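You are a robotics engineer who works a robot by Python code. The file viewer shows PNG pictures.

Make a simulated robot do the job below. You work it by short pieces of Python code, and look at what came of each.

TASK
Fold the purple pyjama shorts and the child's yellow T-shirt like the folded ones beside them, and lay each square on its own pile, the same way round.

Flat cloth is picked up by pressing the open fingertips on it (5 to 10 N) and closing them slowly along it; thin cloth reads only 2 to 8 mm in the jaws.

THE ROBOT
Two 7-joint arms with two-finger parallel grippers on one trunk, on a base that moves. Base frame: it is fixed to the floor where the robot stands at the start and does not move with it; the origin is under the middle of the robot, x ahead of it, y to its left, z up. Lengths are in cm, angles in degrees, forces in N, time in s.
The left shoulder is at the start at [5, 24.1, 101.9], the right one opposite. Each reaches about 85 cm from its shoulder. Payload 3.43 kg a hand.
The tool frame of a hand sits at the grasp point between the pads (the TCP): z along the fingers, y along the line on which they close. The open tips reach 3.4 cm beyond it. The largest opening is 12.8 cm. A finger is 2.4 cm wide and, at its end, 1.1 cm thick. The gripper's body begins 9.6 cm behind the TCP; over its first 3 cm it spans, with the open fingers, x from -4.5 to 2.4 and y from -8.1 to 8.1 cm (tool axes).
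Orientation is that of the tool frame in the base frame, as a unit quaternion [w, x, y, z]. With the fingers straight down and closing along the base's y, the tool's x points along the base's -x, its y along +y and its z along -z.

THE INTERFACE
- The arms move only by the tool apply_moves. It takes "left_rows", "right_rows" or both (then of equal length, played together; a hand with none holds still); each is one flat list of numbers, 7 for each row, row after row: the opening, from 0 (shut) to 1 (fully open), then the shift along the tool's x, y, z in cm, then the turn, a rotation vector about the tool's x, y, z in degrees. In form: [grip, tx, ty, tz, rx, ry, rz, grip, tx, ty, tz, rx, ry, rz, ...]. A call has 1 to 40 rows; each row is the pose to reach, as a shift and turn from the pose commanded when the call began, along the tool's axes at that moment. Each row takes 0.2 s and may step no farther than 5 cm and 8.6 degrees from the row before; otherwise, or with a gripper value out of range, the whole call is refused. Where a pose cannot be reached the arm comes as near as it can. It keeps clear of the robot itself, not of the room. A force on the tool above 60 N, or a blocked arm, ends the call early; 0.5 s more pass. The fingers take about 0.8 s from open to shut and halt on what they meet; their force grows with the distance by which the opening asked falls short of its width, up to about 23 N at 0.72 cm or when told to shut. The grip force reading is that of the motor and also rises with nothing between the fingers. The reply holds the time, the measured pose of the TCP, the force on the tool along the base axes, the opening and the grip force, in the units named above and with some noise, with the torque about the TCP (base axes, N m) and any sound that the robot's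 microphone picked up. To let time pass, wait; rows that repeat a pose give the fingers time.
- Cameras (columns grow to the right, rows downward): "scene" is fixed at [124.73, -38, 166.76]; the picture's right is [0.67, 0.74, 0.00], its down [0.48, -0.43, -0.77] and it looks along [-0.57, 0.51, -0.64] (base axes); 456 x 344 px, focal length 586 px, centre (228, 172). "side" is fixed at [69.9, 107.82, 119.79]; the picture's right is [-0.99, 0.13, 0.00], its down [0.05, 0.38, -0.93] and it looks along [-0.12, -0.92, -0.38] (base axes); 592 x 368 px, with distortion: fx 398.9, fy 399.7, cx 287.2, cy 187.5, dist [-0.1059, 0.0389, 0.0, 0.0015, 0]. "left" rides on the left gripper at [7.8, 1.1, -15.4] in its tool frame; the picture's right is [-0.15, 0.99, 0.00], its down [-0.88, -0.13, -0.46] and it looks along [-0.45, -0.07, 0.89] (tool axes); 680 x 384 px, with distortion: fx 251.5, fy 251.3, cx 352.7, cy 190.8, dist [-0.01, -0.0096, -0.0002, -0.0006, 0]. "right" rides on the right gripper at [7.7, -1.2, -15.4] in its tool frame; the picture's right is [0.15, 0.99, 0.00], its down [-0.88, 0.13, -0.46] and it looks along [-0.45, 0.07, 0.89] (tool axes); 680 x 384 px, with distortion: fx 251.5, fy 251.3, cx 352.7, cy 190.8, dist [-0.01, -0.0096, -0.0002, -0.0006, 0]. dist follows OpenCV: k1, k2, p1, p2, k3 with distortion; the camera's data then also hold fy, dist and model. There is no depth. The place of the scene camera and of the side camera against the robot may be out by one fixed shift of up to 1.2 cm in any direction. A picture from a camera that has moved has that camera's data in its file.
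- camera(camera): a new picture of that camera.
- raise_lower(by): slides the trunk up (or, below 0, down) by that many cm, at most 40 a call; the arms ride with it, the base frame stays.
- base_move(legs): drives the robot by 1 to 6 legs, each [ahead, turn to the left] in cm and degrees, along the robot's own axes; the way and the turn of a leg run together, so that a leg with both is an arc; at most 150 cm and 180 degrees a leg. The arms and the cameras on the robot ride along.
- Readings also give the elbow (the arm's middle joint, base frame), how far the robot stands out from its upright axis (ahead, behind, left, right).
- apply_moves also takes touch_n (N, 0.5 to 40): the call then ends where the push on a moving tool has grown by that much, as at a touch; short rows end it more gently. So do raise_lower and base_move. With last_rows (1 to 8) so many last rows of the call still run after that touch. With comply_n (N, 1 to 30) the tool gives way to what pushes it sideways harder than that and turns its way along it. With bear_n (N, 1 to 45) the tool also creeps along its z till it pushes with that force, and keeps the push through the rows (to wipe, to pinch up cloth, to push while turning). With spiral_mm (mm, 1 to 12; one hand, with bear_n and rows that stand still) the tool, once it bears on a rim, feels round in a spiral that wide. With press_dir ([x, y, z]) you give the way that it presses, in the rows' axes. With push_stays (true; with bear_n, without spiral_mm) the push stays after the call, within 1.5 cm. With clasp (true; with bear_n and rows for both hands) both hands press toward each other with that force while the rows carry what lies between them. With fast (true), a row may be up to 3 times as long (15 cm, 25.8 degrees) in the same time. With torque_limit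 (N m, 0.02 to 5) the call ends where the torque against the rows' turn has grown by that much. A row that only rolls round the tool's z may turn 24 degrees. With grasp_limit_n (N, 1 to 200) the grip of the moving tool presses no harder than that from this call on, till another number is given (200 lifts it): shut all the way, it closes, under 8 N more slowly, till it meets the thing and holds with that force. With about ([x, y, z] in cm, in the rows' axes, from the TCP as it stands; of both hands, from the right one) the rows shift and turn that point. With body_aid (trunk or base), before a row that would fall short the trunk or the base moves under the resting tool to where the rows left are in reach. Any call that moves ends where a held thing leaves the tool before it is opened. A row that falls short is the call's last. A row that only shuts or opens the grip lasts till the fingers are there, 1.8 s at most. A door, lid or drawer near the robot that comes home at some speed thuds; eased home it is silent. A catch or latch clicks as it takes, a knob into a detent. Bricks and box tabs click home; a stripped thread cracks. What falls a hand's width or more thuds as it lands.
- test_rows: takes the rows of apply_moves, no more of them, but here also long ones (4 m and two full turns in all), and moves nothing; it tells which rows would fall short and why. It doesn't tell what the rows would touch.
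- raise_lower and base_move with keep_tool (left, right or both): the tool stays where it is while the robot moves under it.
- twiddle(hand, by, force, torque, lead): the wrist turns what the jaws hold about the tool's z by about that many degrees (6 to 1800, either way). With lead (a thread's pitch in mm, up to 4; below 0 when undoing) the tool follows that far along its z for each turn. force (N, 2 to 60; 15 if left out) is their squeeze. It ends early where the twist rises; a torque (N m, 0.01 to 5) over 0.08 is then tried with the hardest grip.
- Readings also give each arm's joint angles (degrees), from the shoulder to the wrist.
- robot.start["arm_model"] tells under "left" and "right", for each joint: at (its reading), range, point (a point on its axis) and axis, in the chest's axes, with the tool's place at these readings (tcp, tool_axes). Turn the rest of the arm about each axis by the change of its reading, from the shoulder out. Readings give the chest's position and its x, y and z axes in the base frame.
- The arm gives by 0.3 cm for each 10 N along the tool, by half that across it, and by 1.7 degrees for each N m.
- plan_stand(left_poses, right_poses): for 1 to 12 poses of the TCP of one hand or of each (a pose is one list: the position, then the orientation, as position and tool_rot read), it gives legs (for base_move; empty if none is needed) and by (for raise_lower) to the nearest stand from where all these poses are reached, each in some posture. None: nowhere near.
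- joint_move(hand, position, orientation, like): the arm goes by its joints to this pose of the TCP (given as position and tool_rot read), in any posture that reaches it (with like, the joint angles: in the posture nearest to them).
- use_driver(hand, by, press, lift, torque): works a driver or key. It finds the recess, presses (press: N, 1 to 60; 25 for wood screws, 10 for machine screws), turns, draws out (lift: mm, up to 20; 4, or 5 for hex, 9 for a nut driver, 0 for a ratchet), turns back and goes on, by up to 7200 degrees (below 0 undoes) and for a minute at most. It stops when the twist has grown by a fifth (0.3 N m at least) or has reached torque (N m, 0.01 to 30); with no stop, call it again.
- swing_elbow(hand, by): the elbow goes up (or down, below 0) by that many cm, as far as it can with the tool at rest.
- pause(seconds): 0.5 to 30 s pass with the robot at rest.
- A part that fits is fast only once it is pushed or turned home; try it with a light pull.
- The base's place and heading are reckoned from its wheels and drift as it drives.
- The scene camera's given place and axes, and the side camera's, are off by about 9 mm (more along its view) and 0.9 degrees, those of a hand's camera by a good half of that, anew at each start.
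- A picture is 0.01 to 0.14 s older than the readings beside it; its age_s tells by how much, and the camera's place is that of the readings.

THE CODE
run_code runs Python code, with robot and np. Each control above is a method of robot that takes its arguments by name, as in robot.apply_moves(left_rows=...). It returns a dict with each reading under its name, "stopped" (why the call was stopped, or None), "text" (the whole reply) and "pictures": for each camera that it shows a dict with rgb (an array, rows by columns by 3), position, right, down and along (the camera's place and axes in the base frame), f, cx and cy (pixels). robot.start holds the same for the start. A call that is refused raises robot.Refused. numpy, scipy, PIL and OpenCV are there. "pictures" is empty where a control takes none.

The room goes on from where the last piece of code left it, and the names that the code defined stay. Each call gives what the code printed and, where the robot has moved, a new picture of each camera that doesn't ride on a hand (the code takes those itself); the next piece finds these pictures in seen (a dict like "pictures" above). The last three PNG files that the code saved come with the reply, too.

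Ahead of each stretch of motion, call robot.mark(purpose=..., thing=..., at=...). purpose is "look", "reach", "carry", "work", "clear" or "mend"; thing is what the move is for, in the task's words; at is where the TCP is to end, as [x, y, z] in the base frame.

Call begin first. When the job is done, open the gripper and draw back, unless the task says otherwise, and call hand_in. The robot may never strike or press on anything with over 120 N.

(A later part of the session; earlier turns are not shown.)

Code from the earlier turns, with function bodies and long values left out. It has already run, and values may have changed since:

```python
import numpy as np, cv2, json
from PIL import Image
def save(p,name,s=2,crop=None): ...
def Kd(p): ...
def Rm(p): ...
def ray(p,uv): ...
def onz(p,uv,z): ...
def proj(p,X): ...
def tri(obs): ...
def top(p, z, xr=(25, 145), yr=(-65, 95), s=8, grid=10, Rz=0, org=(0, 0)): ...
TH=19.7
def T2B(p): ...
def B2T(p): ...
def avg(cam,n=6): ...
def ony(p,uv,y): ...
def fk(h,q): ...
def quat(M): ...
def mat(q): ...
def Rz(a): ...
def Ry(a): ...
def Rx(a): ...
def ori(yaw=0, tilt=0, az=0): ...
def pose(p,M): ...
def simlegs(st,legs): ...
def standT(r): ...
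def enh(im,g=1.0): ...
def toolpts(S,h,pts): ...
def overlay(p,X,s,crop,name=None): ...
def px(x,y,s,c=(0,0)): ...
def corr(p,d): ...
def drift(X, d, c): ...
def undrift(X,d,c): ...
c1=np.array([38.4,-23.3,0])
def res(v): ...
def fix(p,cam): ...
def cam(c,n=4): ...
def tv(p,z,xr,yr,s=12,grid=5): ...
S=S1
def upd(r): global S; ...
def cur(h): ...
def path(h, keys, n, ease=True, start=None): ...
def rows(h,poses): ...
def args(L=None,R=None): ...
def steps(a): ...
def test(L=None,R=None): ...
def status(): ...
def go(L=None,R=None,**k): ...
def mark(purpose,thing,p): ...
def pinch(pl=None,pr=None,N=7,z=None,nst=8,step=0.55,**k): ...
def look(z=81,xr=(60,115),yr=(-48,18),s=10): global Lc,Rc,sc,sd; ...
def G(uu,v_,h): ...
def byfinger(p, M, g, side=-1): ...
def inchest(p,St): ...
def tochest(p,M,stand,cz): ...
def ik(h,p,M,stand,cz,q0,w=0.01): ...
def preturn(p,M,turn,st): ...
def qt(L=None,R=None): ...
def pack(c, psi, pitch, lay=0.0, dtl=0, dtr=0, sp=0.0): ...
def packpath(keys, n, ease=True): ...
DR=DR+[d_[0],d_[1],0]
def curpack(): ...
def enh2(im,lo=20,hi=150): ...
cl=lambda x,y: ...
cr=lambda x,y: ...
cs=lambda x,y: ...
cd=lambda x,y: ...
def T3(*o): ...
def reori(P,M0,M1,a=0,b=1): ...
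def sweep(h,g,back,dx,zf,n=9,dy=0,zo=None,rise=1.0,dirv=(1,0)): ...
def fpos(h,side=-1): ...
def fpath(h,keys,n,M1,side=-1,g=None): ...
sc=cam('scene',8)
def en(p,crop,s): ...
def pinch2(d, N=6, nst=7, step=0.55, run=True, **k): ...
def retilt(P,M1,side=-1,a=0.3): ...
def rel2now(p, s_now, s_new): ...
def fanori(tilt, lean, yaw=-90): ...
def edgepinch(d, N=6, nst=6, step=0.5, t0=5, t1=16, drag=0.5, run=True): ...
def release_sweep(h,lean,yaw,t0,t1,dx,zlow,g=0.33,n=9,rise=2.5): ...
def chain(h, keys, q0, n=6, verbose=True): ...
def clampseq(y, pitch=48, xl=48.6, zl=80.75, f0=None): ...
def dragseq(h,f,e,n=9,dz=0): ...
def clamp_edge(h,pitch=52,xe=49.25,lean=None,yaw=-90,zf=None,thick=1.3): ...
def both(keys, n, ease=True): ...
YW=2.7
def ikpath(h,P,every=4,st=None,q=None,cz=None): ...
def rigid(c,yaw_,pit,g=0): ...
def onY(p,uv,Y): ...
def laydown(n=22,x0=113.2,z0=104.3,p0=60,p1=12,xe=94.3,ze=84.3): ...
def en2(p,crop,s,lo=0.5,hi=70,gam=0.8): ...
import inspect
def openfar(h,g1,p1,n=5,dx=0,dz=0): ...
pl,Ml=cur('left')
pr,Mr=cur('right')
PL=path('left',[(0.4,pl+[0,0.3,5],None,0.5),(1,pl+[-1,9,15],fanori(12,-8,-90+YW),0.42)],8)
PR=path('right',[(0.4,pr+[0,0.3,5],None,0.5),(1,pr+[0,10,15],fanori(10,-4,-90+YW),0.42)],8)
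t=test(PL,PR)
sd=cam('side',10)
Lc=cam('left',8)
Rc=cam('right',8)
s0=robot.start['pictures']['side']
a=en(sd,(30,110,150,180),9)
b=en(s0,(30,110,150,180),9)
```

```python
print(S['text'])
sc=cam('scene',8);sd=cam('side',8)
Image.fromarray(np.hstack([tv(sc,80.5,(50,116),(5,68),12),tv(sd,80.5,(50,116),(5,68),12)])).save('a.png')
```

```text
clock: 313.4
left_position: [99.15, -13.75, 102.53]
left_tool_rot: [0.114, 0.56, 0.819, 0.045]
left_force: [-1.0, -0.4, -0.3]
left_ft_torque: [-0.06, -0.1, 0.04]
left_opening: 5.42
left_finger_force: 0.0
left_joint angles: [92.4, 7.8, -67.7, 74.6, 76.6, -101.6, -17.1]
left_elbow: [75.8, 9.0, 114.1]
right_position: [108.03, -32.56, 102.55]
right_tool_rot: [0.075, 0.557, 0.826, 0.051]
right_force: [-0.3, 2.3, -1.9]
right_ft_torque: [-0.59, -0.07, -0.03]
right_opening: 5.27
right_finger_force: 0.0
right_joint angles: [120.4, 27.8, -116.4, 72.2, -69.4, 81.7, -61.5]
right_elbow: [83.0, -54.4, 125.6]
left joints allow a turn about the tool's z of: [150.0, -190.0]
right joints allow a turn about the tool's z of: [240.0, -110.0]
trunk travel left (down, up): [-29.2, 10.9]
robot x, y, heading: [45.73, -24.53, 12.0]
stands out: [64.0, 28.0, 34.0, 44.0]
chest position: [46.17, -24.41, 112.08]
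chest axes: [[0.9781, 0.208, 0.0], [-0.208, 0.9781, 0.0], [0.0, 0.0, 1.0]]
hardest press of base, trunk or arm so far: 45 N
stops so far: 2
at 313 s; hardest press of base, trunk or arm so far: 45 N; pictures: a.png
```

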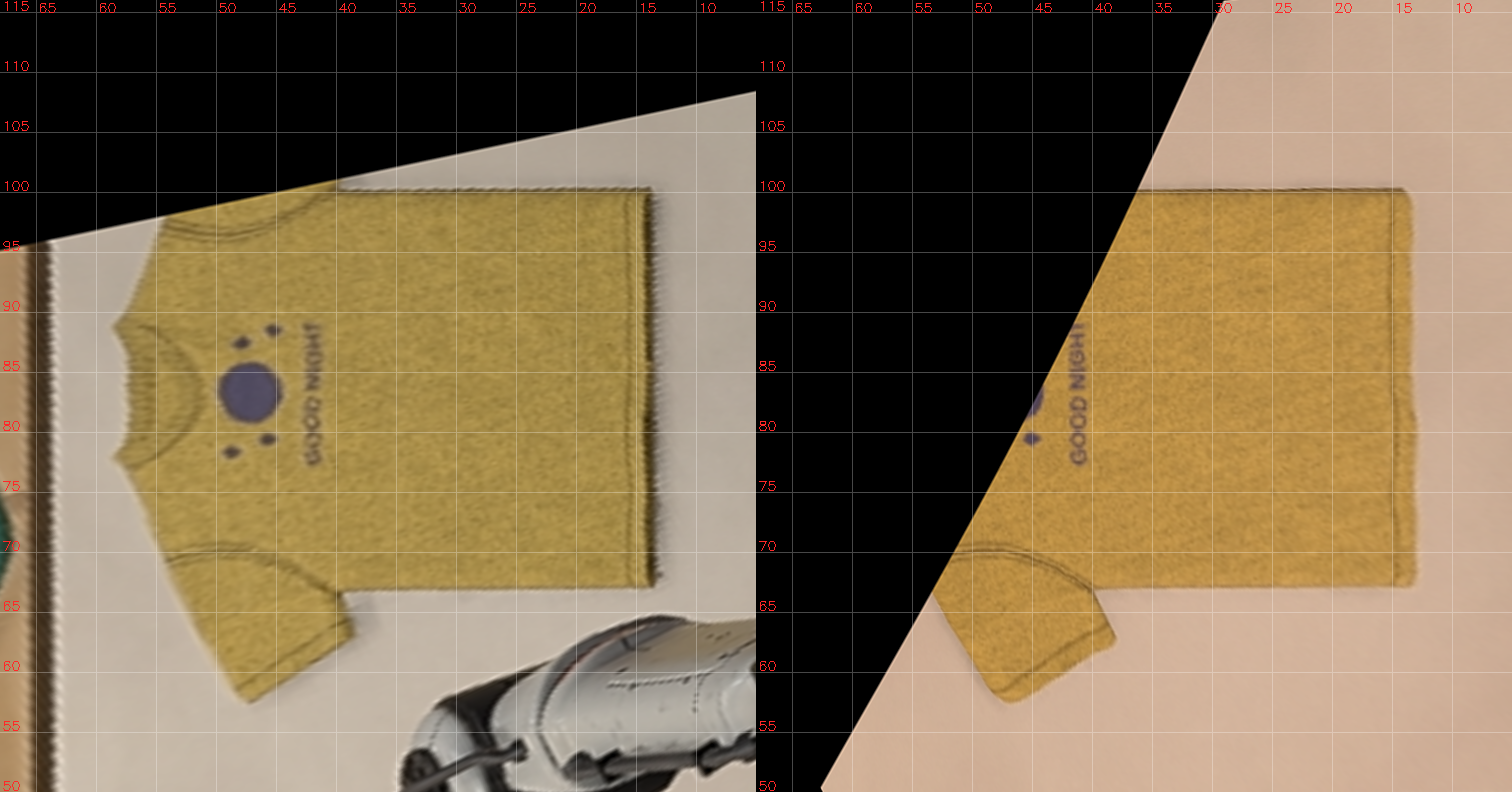

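```python
st=np.array([30.5,35,0]);V=fanori(0,0)
for cz in(112,121):
    print('cz',cz)
    for h,Y,Y2,x2,x3 in(('left',54,46,60.5,89.5),('right',15.7,15.7,69,81.5)):
        p,M=cur(h);p=rel2now(p,st,standT(S));M=Rz(7.7)@M
        keys=[(p,M,st,112),([74.6,Y,80],V,st,cz),([60,Y,115],fanori(10,0),st,cz),([93,Y,81],fanori(8,0),st,cz),([x2,Y2,80],fanori(10,0),st,cz),([75,Y2,93],fanori(5,0),st,cz),([x3,Y2,81],fanori(-5,0),st,cz)]
        keys+=[([84,36+(14 if h=='left' else -14),80.5],V,st,cz),([75-(14 if h=='left' else -14),35,80.5],ori(0,0 if h=='left' else 15),st,cz)]
        s2=np.array([25,35,0]);s3=np.array([37,35,0]);sg=1 if h=='left' else -1
        keys+=[([54,35+7*sg,80],fanori(10,-6*sg),s2,cz),([68,35+7*sg,101],fanori(5,-6*sg),s2,cz),([94,35+7*sg,83],fanori(0,-6*sg),s3,cz)]
        chain(h,keys,S[h+'_joint angles'])
```

```text
cz 112
  left [75. 54. 80.] [ 70.  43. -74. 105.  76. -96. -30.] 0.0 [ 58.  79. 104.]
  left [ 60  54 115] [ 134.   47.  -77.  115.  130. -112.  -11.] 0.01 [ 51.  81. 128.]
  left [93 54 81] [  90.   24. -100.   61.   90.  -75.  -52.] 0.02 [ 65.  70. 112.]
  left [60. 46. 80.] [  91.   34. -105.  139.   70.  -83.   17.] 0.01 [ 62.  75. 112.]
  left [75 46 93] [102.  32. -91. 105.  97. -92. -18.] 0.0 [ 62.  74. 118.]
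  left [90. 46. 81.] [ 88.   8. -95.  42.  95. -89. -56.] 0.02 [ 66.  61. 111.]
  left [84. 50. 80.] [ 88.  28. -96.  78.  90. -83. -39.] 0.0 [ 64.  72. 111.]
  left [61. 35. 80.] [ 86.  14. -95. 116.  84. -86. 103.] 0.01 [ 66.  65. 110.]
  left [54 42 80] [  93.   30. -107.  139.   68.  -76.   22.] 0.01 [ 58.  73. 113.]
  left [ 68  42 101] [111.  29. -87. 101. 107. -92. -17.] 0.01 [ 56.  73. 122.]
  left [94 42 83] [ 91.  15. -96.  62.  97. -81. -44.] 0.01 [ 72.  65. 112.]
  right [75. 16. 80.] [ 111.   37. -127.  106.  -79.   63.  -30.] 0.0 [ 60.  -7. 120.]
  right [ 60.  16. 115.] [ 157.   48. -104.  115.  -43.  101.  -23.] 0.0 [ 45. -11. 132.]
  right [93. 16. 81.] [ 100.   21. -121.   62.  -73.   65.  -54.] 0.02 [ 65.   1. 116.]
  right [69. 16. 80.] [ 116.   44. -132.  129. -100.   59.   -7.] 0.01 [ 57.  -9. 121.]
  right [75. 16. 93.] [ 126.   41. -121.  109.  -71.   75.  -31.] 0.0 [ 56.  -8. 126.]
  right [82. 16. 81.] [ 105.   29. -122.   81.  -68.   72.  -47.] 0.0 [ 63.  -3. 118.]
  right [84. 22. 80.] [ 104.   20. -122.   77.  -69.   68.  -41.] 0.0 [ 65.   2. 118.]
  right [89. 35. 80.] [ 100.    2. -118.   67.  -84.   62. -115.] 0.01 [ 66.  12. 116.]
  right [54 28 80] [ 107.   25. -119.  139. -109.   63.   27.] 0.02 [ 58.  -0. 120.]
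  right [ 68  28 101] [121.  29. -99. 101. -65.  84. -20.] 0.01 [ 54.  -2. 126.]
  right [94 28 83] [  96.   14. -107.   62.  -73.   75.  -45.] 0.01 [ 72.   5. 115.]
cz 121
  left [75. 54. 80.] [ 63.  42. -80. 100.  69. -85. -32.] 0.0 [ 57.  78. 110.]
  left [ 60  54 115] [ 109.   49.  -61.  130.  120. -112.   -1.] 0.01 [ 56.  81. 129.]
  left [93 54 81] [ 75.  22. -87.  55.  75. -73. -55.] 0.02 [ 64.  69. 113.]
  left [60. 46. 80.] [ 62.  36. -97. 132.  47. -90.   8.] 0.01 [ 58.  76. 108.]
  left [75 46 93] [ 79.  32. -79. 106.  78. -96. -18.] 0.0 [ 62.  74. 116.]
  left [90. 46. 81.] [ 75.   3. -82.  33.  78. -85. -61.] 0.03 [ 66.  59. 113.]
  left [84. 50. 80.] [ 70.  25. -83.  73.  74. -83. -43.] 0.0 [ 63.  71. 112.]
  left [61. 35. 80.] [  51.   14.  -80.  111.   54. -102.   90.] 0.01 [ 60.  65. 102.]
  left [54 42 80] [  66.   33. -102.  132.   47.  -82.   13.] 0.01 [ 55.  74. 110.]
  left [ 68  42 101] [ 90.  30. -77. 107.  90. -95. -13.] 0.0 [ 58.  73. 121.]
  left [94 42 83] [ 76.  13. -86.  57.  83. -79. -46.] 0.01 [ 72.  64. 114.]
  right [75. 16. 80.] [ 100.   34. -130.  100.  -87.   54.  -27.] 0.0 [ 62.  -5. 124.]
  right [ 60.  16. 115.] [ 151.   53. -107.  131.  -52.   90.  -17.] 0.0 [ 46. -13. 138.]
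  right [93. 16. 81.] [  89.   19. -120.   55.  -77.   58.  -55.] 0.02 [ 65.   3. 120.]
  right [69. 16. 80.] [  99.   41. -132.  122. -117.   55.   -0.] 0.01 [ 60.  -8. 124.]
  right [75. 16. 93.] [ 113.   42. -121.  111.  -83.   68.  -26.] 0.0 [ 58.  -9. 130.]
  right [82. 16. 81.] [  93.   27. -121.   76.  -75.   66.  -47.] 0.01 [ 64.  -2. 121.]
  right [84. 22. 80.] [  92.   18. -121.   71.  -78.   62.  -40.] 0.0 [ 66.   3. 121.]
  right [89. 35. 80.] [  89.   -1. -121.   61.  -90.   56. -114.] 0.01 [ 66.  13. 120.]
  right [54 28 80] [  84.   27. -120.  132. -129.   69.   25.] 0.01 [ 58.  -2. 117.]
  right [ 68  28 101] [106.  31. -96. 107. -80.  81. -14.] 0.01 [ 57.  -3. 128.]
  right [94 28 83] [  84.   13. -102.   58.  -84.   71.  -46.] 0.01 [ 72.   6. 117.]
at 313 s; hardest press of base, trunk or arm so far: 45 N; pictures: none, as the robot has not moved
```

```python
s0=standT(S)
legs=[[-10,10],[-11,30],[0,57.7]]
s1=simlegs(s0,legs);print(s1)
R_=30.5-s1[0];legs+=[[35-R_-s1[1],0],[R_*np.pi/2,-90]]
print(legs,simlegs(s0,legs))
mark('reach',"child's yellow T-shirt",[88,15,99])
r=upd(robot.base_move(legs=[[round(float(a),1),round(float(b),1)] for a,b in legs]));print(r['text'].split('\n')[-6:]);status()
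look(80.5,(50,116),(5,68),9)
```

```text
[ 14.43 -41.27  90.  ]
[[-10, 10], [-11, 30], [0, 57.7], [np.float64(60.198523667476024), 0], [np.float64(25.249817448194506), -90]] [30.5 35.   0. ]
['stands out: [64.0, 28.0, 34.0, 44.0]', 'chest position: [13.0, 44.5, 112.08]', 'chest axes: [[0.9385, 0.3453, 0.0], [-0.3453, 0.9385, 0.0001], [0.0, -0.0001, 1.0]]', 'hardest press of base, trunk or arm so far: 45 N', 'stops so far: 2', 'cut short: leg 5']
left tip [82.   37.05 99.27] z [ 0.23 -0.1  -0.97] y [0.96 0.18 0.21] open 5.42 gf 0.0 F [1.1, -0.1, -0.5] q [92.2, 7.9, -67.7, 75.0, 76.3, -101.6, -16.6] elb [ 62.88  64.37 114.  ]
right tip [86.85 17.05 99.31] z [ 0.18 -0.04 -0.98] y [0.97 0.18 0.17] open 5.27 gf 0.0 F [0.1, 0.9, -0.7] q [120.4, 28.0, -116.2, 72.6, -69.8, 81.6, -61.2] elb [ 57.39   0.69 125.6 ]
stand [27.19 37.2   0.4 ] chest z 112.08 clock 325.7 stopped None
at 326 s; hardest press of base, trunk or arm so far: 45 N; pictures: scene, side, h.png, f.png, t1.png
```

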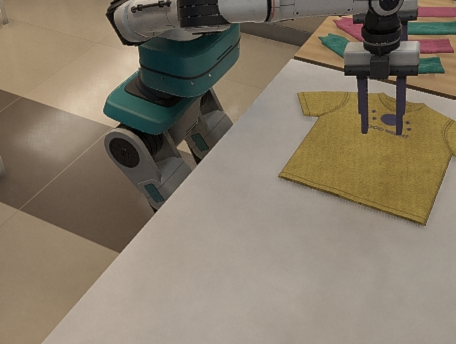

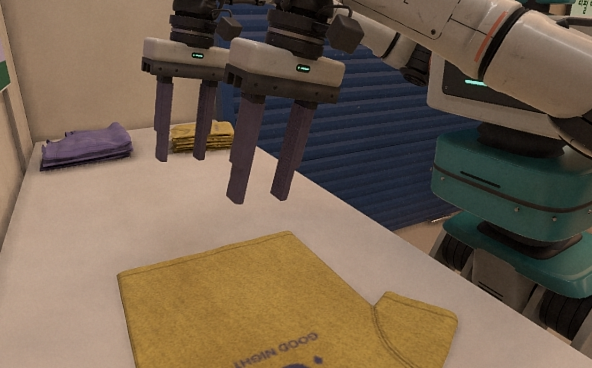

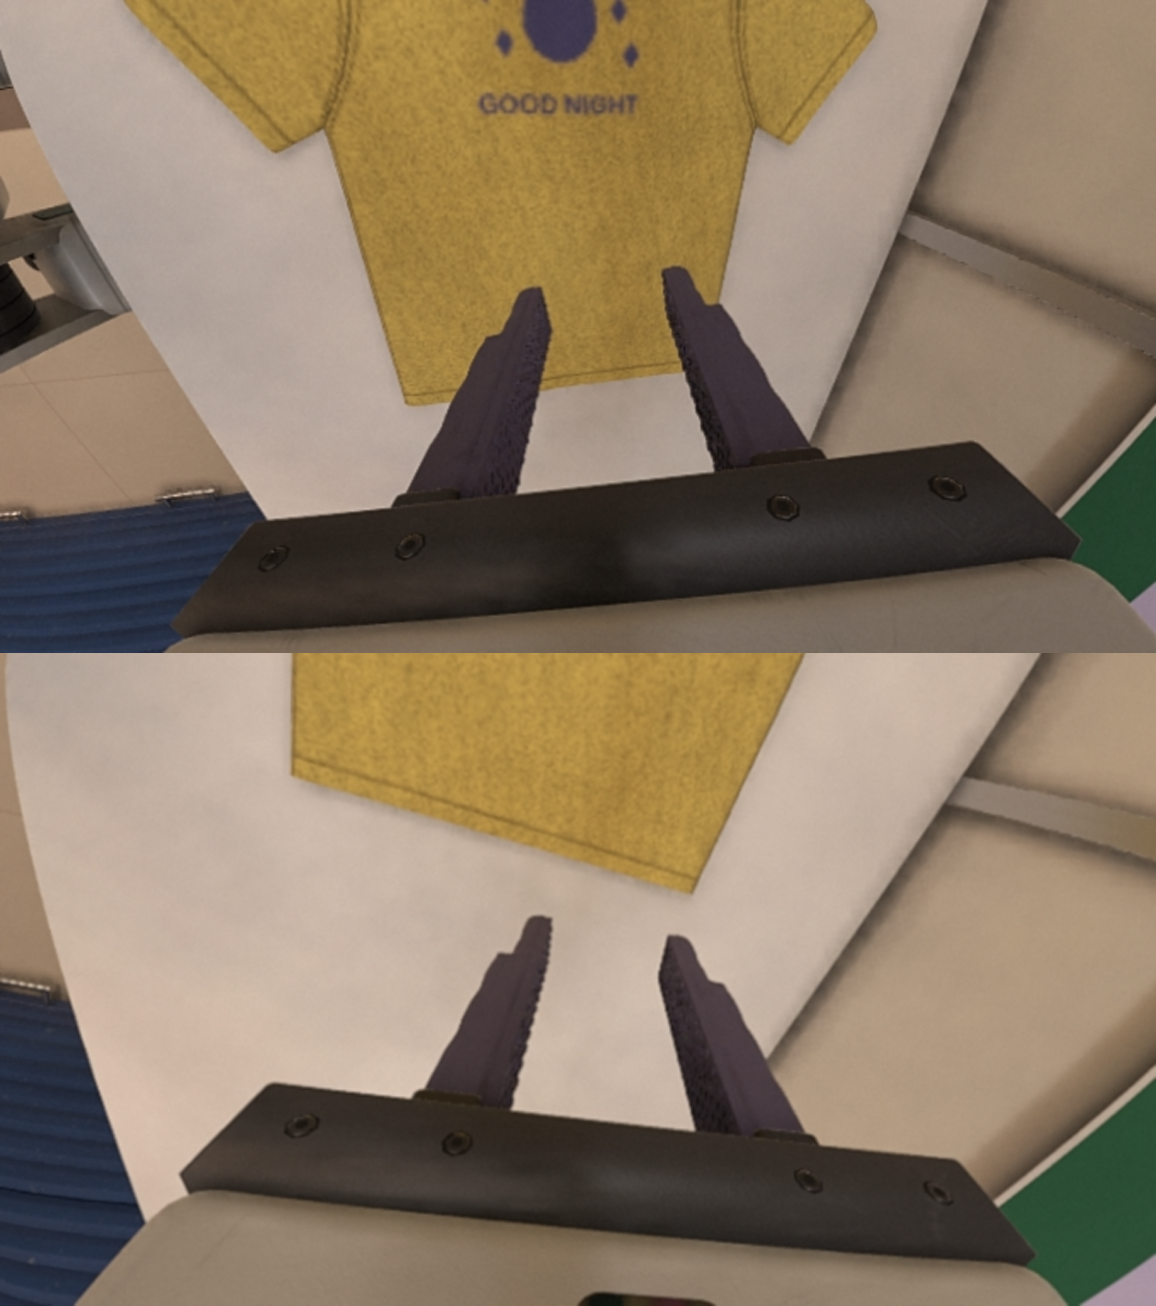

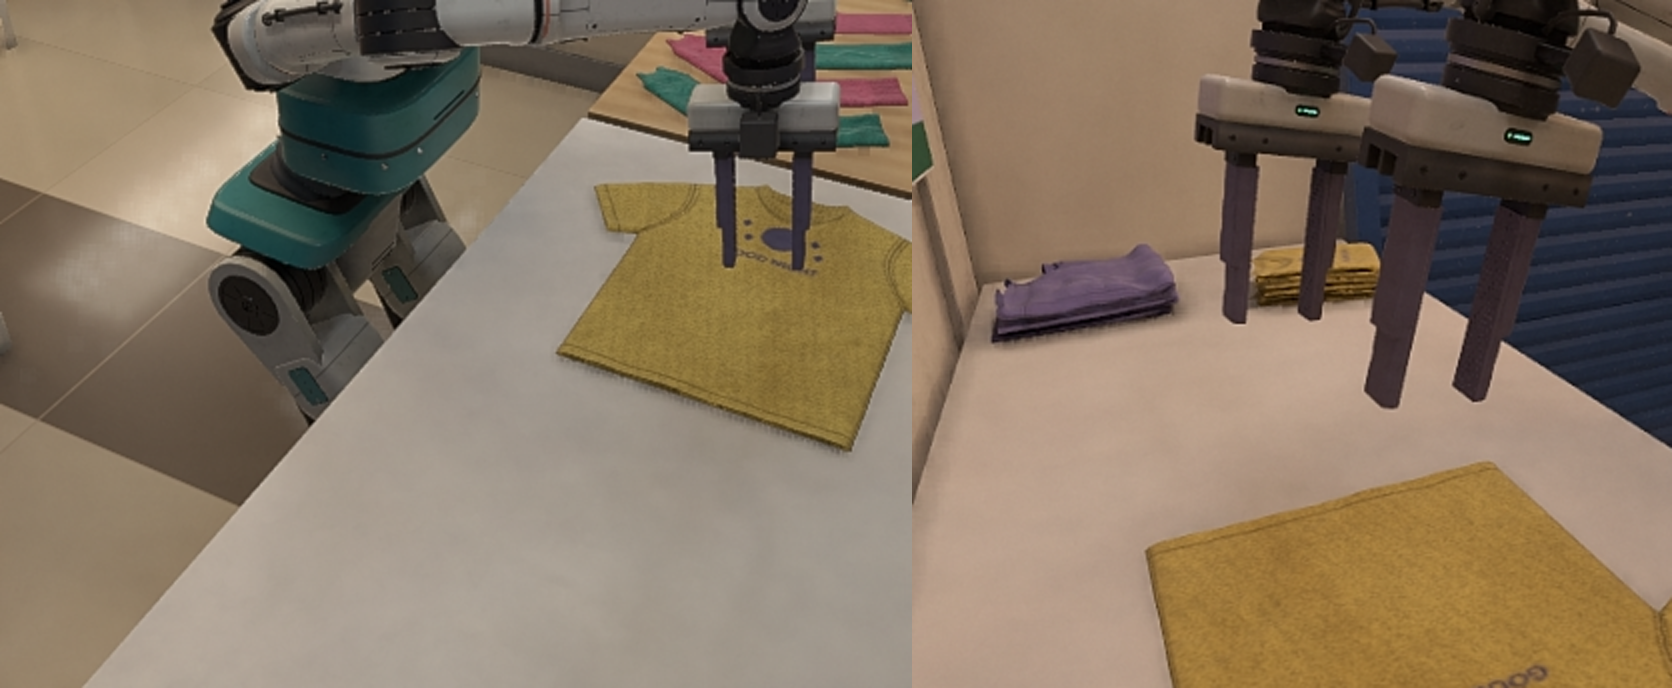

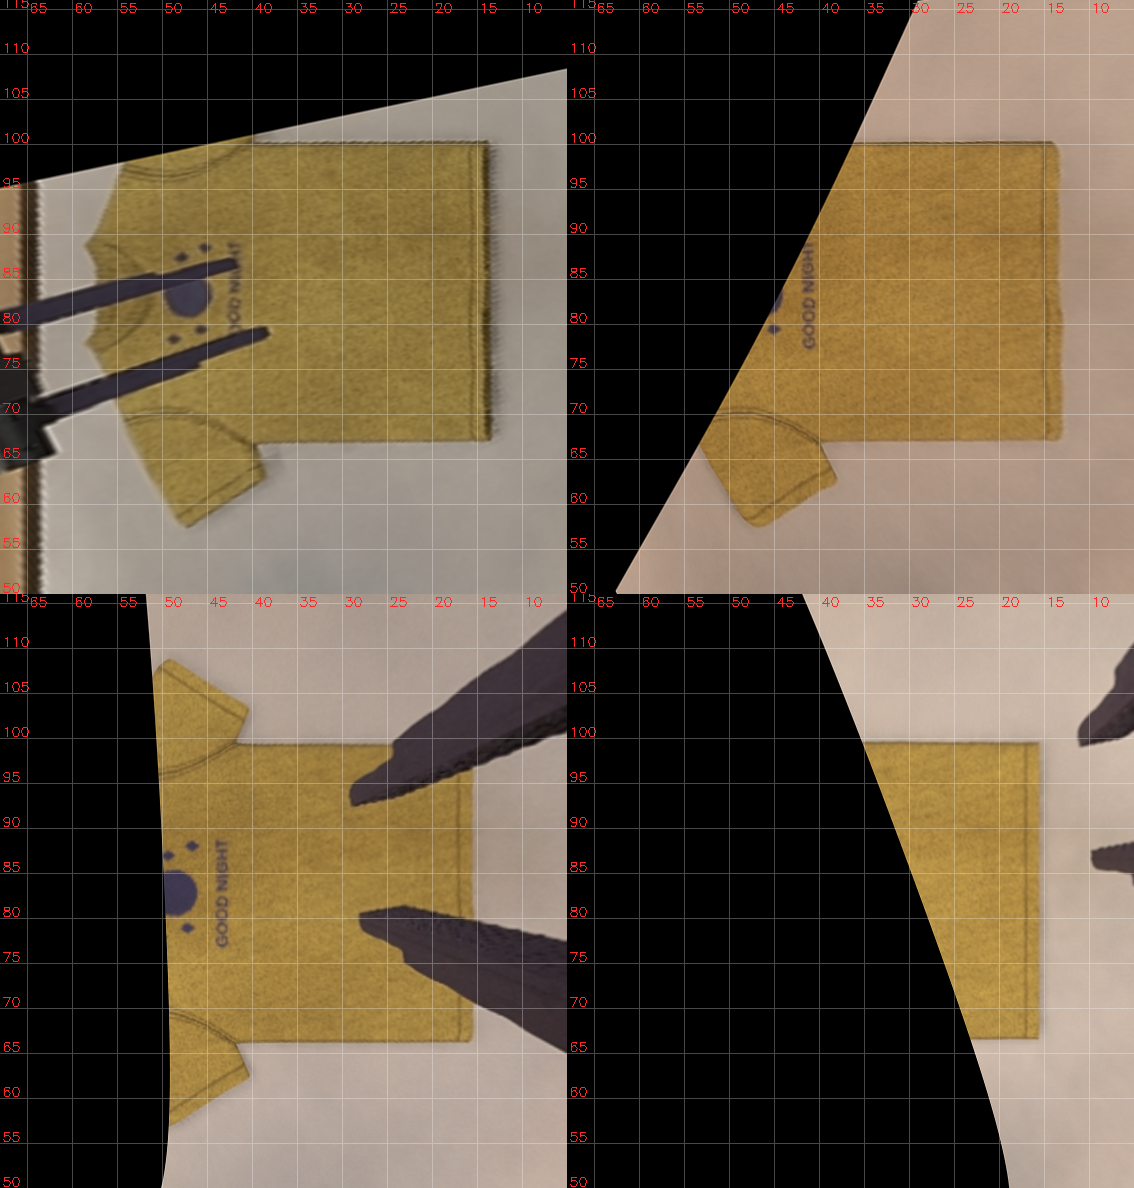

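```python
print(S['text'][:300],'...',S['text'][-420:]);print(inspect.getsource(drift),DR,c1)
Lc=cam('left',8);Rc=cam('right',8)
Image.fromarray(np.hstack([tv(Lc,80.6,(52,114),(10,56),16),tv(Rc,80.6,(52,114),(10,56),16)])).save('a.png')
save(Lc,'b.png',2)
```

```text
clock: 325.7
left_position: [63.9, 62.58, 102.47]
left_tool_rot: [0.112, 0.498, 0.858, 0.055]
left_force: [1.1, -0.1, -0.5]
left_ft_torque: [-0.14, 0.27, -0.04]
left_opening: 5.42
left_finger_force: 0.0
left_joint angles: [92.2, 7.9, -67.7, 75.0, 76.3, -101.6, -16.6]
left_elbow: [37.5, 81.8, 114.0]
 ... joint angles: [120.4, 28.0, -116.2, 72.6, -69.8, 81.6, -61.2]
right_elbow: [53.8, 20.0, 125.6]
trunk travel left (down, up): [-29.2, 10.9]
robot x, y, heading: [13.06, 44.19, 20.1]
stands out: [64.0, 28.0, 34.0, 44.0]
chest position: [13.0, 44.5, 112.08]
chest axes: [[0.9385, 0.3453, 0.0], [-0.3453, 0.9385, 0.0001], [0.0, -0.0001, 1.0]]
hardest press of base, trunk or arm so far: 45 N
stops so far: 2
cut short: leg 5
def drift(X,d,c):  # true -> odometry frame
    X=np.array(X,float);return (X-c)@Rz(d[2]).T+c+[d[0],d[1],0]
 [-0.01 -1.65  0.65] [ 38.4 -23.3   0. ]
at 326 s; hardest press of base, trunk or arm so far: 45 N; pictures: a.png, b.png
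```

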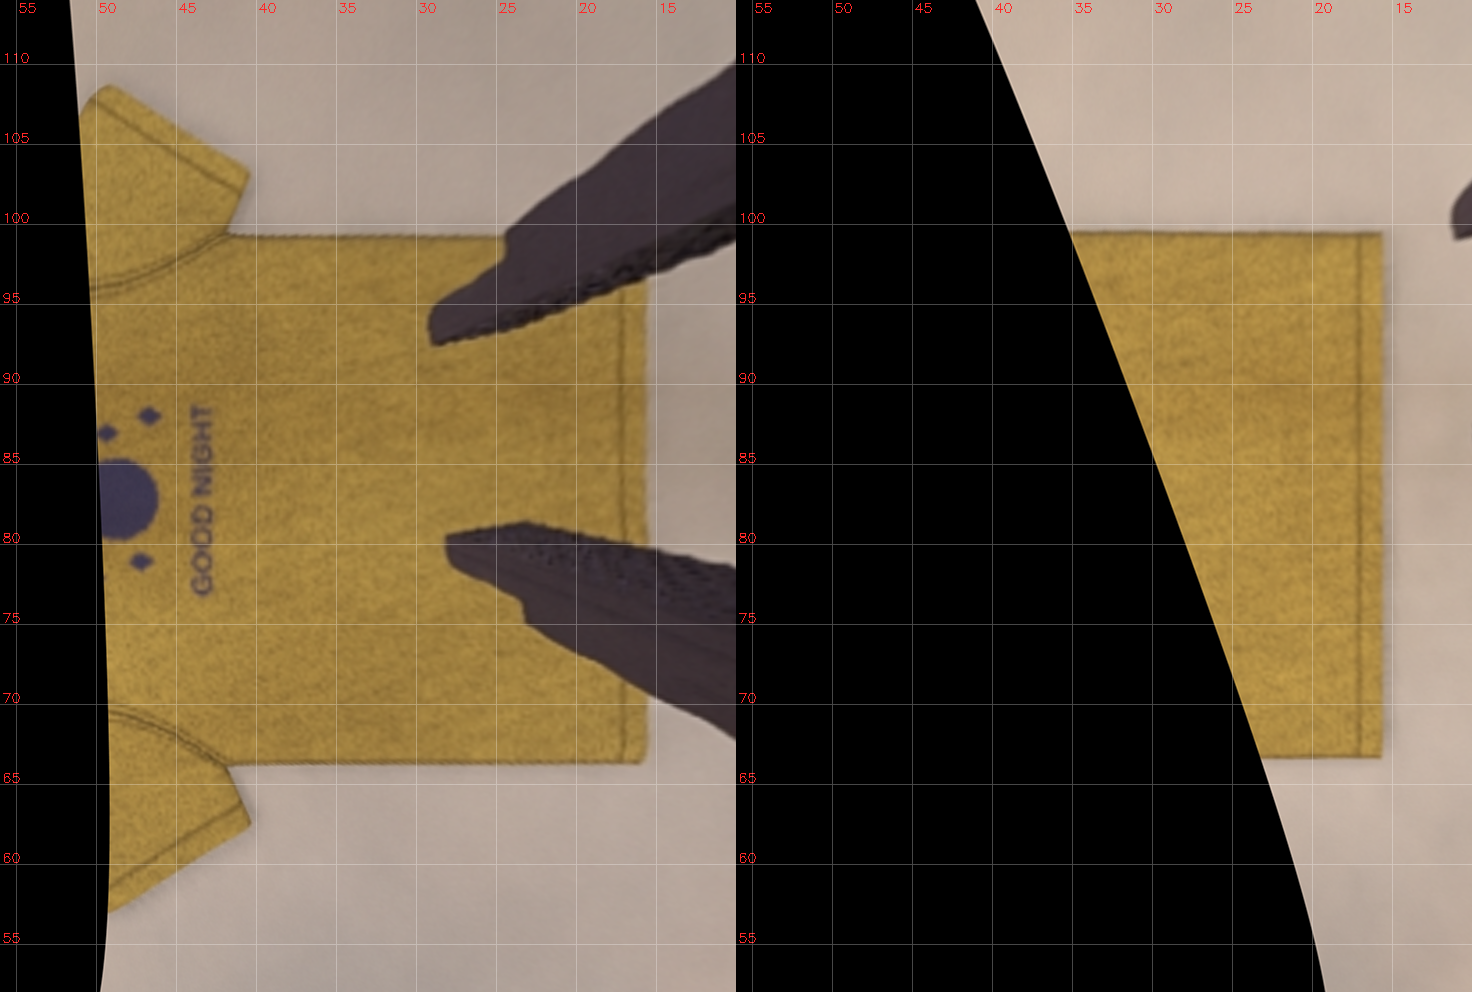

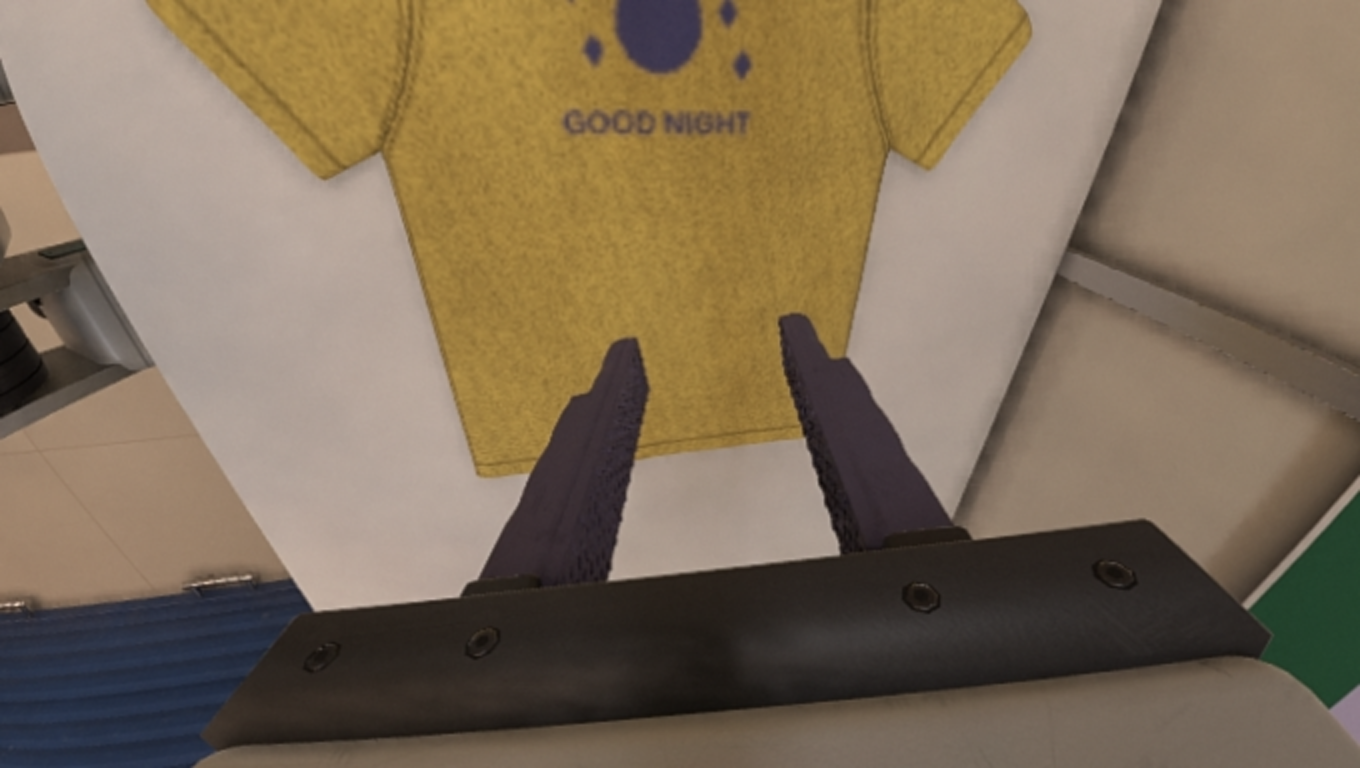

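```python
DR=np.array(DR,float);DR[:2]+=(Rz(TH)@np.array([-0.7,1.9,0]))[:2]
V=fanori(0,0)
PL=path('left',[(0.65,[75,53,91],None,None),(1,[73.95,55.9,84],V,0.37)],12);PL=reori(PL,cur('left')[1],V,0,0.85)
PR=path('right',[(0.65,[76,17.5,91],None,None),(1,[73.95,17.6,84],V,0.37)],12);PR=reori(PR,cur('right')[1],V,0,0.85)
t=test(PL,PR)
if 'every row' in t:
    mark('reach',"child's yellow T-shirt",[73.95,55.9,80.3]);go(PL,PR)
    Lc=cam('left');Rc=cam('right')
    Image.fromarray(np.hstack([tv(Lc,80.6,(58,92),(42,66),24),tv(Rc,80.6,(58,92),(6,30),24)])).save('a.png')
```

```text
left_rows max step 2.94 1.7
right_rows max step 2.04 1.5
every row is in reach
["left joints allow a turn about the tool's z of: [140.0, -210.0]", "right joints allow a turn about the tool's z of: [210.0, -140.0]", 'hardest press of base, trunk or arm so far: 45 N', 'stops so far: 2']
left tip [73.92 55.9  83.98] z [ 0. -0. -1.] y [ 1. -0.  0.] open 4.8 gf 0.1 F [-1.0, 0.4, 1.7] q [79.9, 40.1, -78.8, 100.2, 83.1, -95.8, -31.5] elb [ 56.5   80.36 108.  ]
right tip [73.96 17.61 84.01] z [ 0.  0. -1.] y [1. 0. 0.] open 4.87 gf 0.2 F [-0.4, 1.3, -2.0] q [114.0, 38.7, -124.2, 101.6, -74.4, 68.5, -35.3] elb [ 56.08  -4.46 121.2 ]
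stand [27.2 37.2  0.4] chest z 112.01 clock 328.9 stopped None
at 329 s; hardest press of base, trunk or arm so far: 45 N; pictures: scene, side, a.png
```

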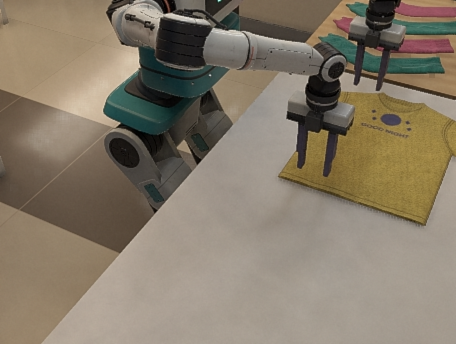

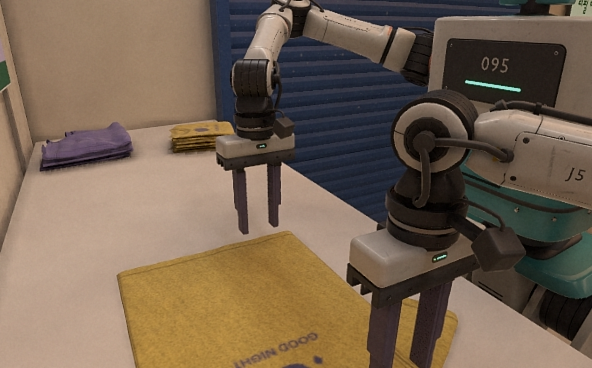

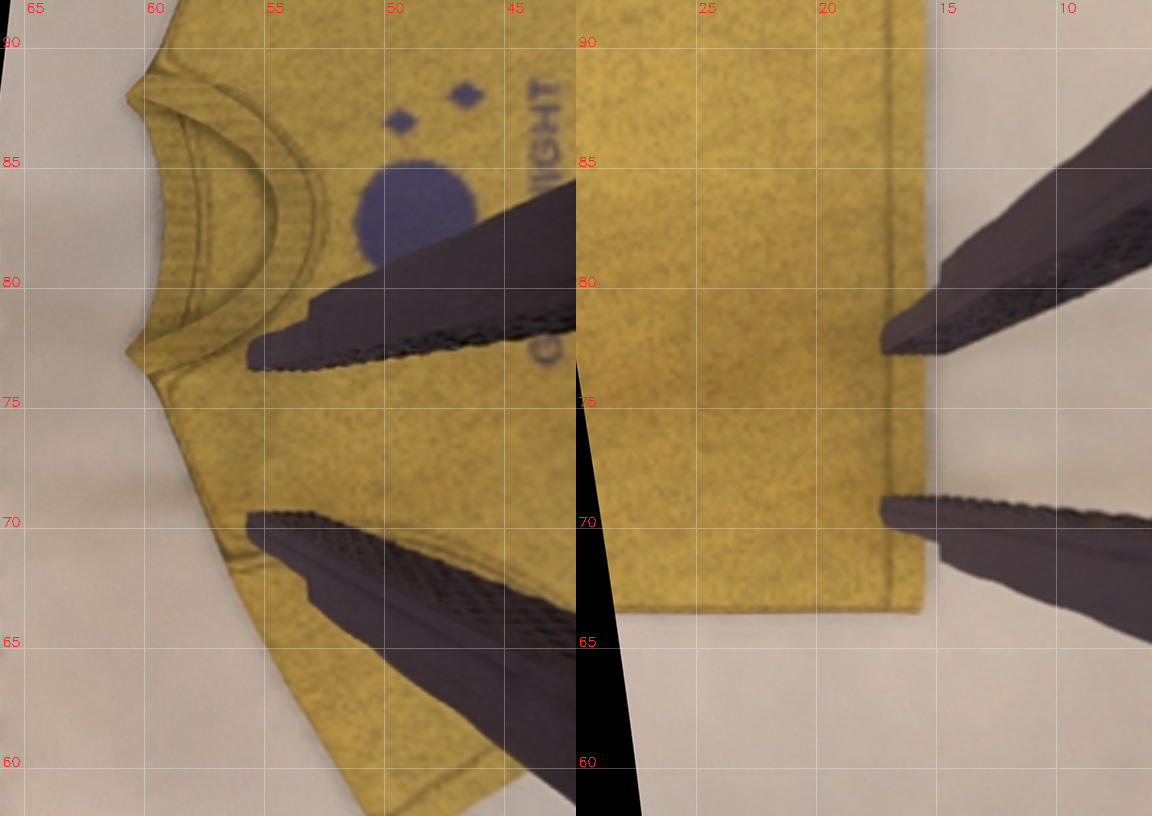

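```python
d={'left':([73.65,55.9,81.7],[0,0,0]),'right':([73.95,17.4,81.7],[0,0,0])}
r=pinch2(d,N=6.5,nst=7,step=0.5)
Lc=cam('left');Rc=cam('right');sd=cam('side')
Image.fromarray(np.vstack([en(Lc,(230,90,480,260),4),en(Rc,(230,90,480,260),4)])).save('a.png')
```

```text
["left joints allow a turn about the tool's z of: [140.0, -210.0]", "right joints allow a turn about the tool's z of: [210.0, -140.0]", 'hardest press of base, trunk or arm so far: 45 N', 'stops so far: 2']
left tip [73.72 55.88 80.34] z [-0.  0. -1.] y [ 1.  0. -0.] open 0.53 gf 5.4 F [-0.5, -0.1, 6.0] q [76.0, 39.9, -80.2, 99.6, 79.5, -92.5, -31.7] elb [ 56.24  80.24 106.3 ]
right tip [74.08 17.45 80.37] z [ 0.01  0.   -1.  ] y [ 1.   -0.    0.01] open 0.62 gf 5.0 F [-1.3, 2.0, 6.2] q [109.6, 38.1, -125.4, 100.9, -78.3, 64.8, -33.9] elb [ 56.9   -4.23 119.4 ]
stand [27.2 37.2  0.4] chest z 112.02 clock 345.5 stopped None
at 346 s; hardest press of base, trunk or arm so far: 45 N; pictures: scene, side, a.png
```

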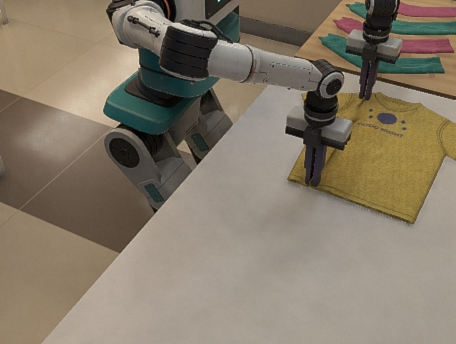

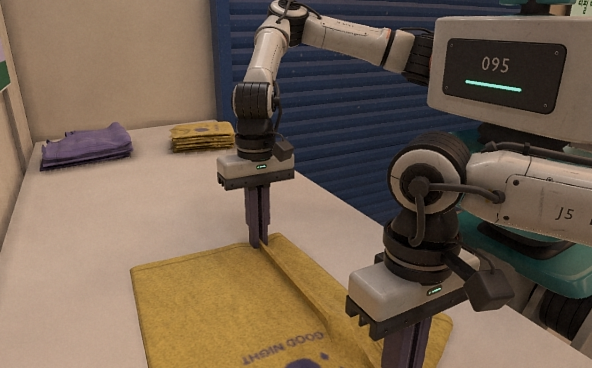

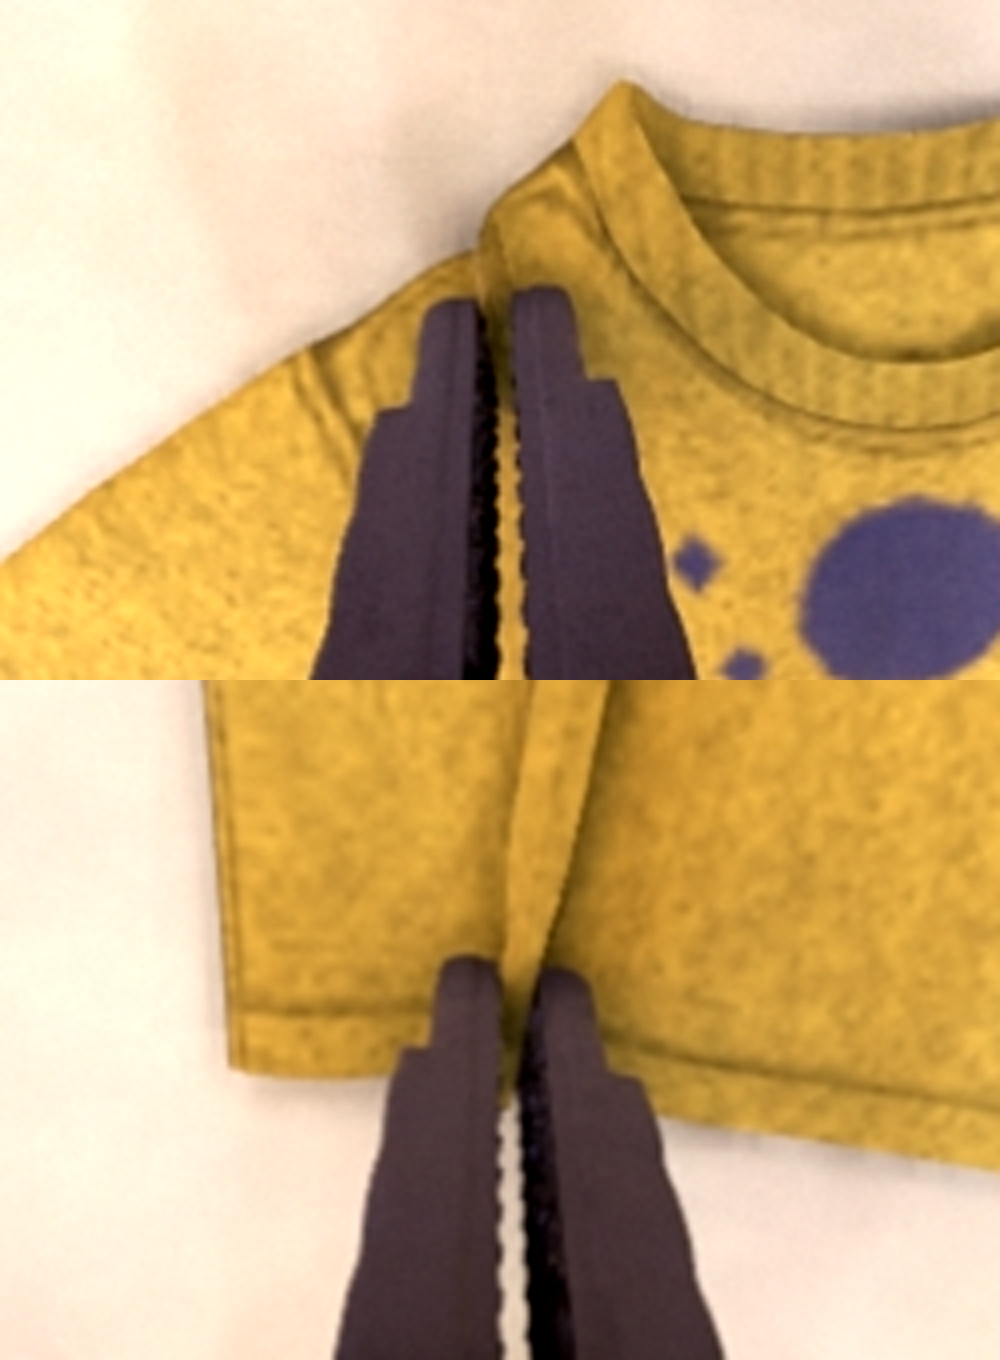

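```python
YL,YR=56.1,17.25
def lift(h,Y,dx):
    return path(h,[(0.33,[73+dx,Y,95],fanori(5,0),0),(0.7,[65+dx,Y,109],fanori(13,0),0),(1,[57+dx,Y,115.5],fanori(20,0),0)],20)
PL=lift('left',YL,-0.15);PR=lift('right',YR,0.15)
ikpath('left',PL,5);ikpath('right',PR,5);t=test(PL,PR)
if 'every row' in t:
    mark('work',"child's yellow T-shirt",PL[-1][0]);go(PL,PR)
    look(80.5,(45,105),(5,68),8)
```

```text
left [73. 56. 90.] [  85.   42.  -75.  104.   86. -101.  -29.] 0.0 [ 56.  81. 110.]
  left [ 70.  56. 102.] [  97.   43.  -67.  109.   97. -111.  -23.] 0.0 [ 56.  81. 116.]
  left [ 63.  56. 111.] [ 119.   46.  -69.  117.  114. -112.  -13.] 0.0 [ 51.  83. 124.]
  left [ 57.  56. 116.] [ 133.   48.  -69.  121.  125. -112.   -6.] 0.0 [ 48.  83. 128.]
  right [74. 17. 90.] [ 121.   41. -122.  104.  -72.   73.  -34.] 0.0 [ 54.  -6. 124.]
  right [ 70.  17. 102.] [ 136.   45. -115.  110.  -65.   84.  -32.] 0.0 [ 49.  -7. 128.]
  right [ 63.  17. 111.] [ 152.   49. -108.  118.  -56.   94.  -25.] 0.0 [ 43.  -9. 131.]
  right [ 57.  17. 116.] [ 162.   52. -102.  122.  -48.   98.  -20.] 0.0 [ 40. -10. 132.]
left_rows max step 2.9 1.3
right_rows max step 2.89 1.3
every row is in reach
["left joints allow a turn about the tool's z of: [170.0, -190.0]", "right joints allow a turn about the tool's z of: [190.0, -160.0]", 'hardest press of base, trunk or arm so far: 45 N', 'stops so far: 2']
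left tip [ 56.76  56.25 115.13] z [ 0.34 -0.   -0.94] y [ 0.94 -0.    0.34] open 0.47 gf 4.2 F [-0.3, -1.5, 0.4] q [137.7, 49.0, -74.5, 122.8, 127.0, -108.3, -8.0] elb [ 46.11  83.97 128.6 ]
right tip [ 57.46  17.29 115.17] z [ 0.33 -0.   -0.94] y [0.94 0.01 0.33] open 0.5 gf 2.7 F [-0.9, 3.0, -1.0] q [156.7, 52.9, -97.1, 122.6, -49.5, 100.7, -18.3] elb [ 40.9  -10.08 130.7 ]
stand [27.2 37.2  0.4] chest z 112.15 clock 350.0 stopped None
at 352 s; hardest press of base, trunk or arm so far: 45 N; pictures: scene, side, h.png, f.png, t1.png
```

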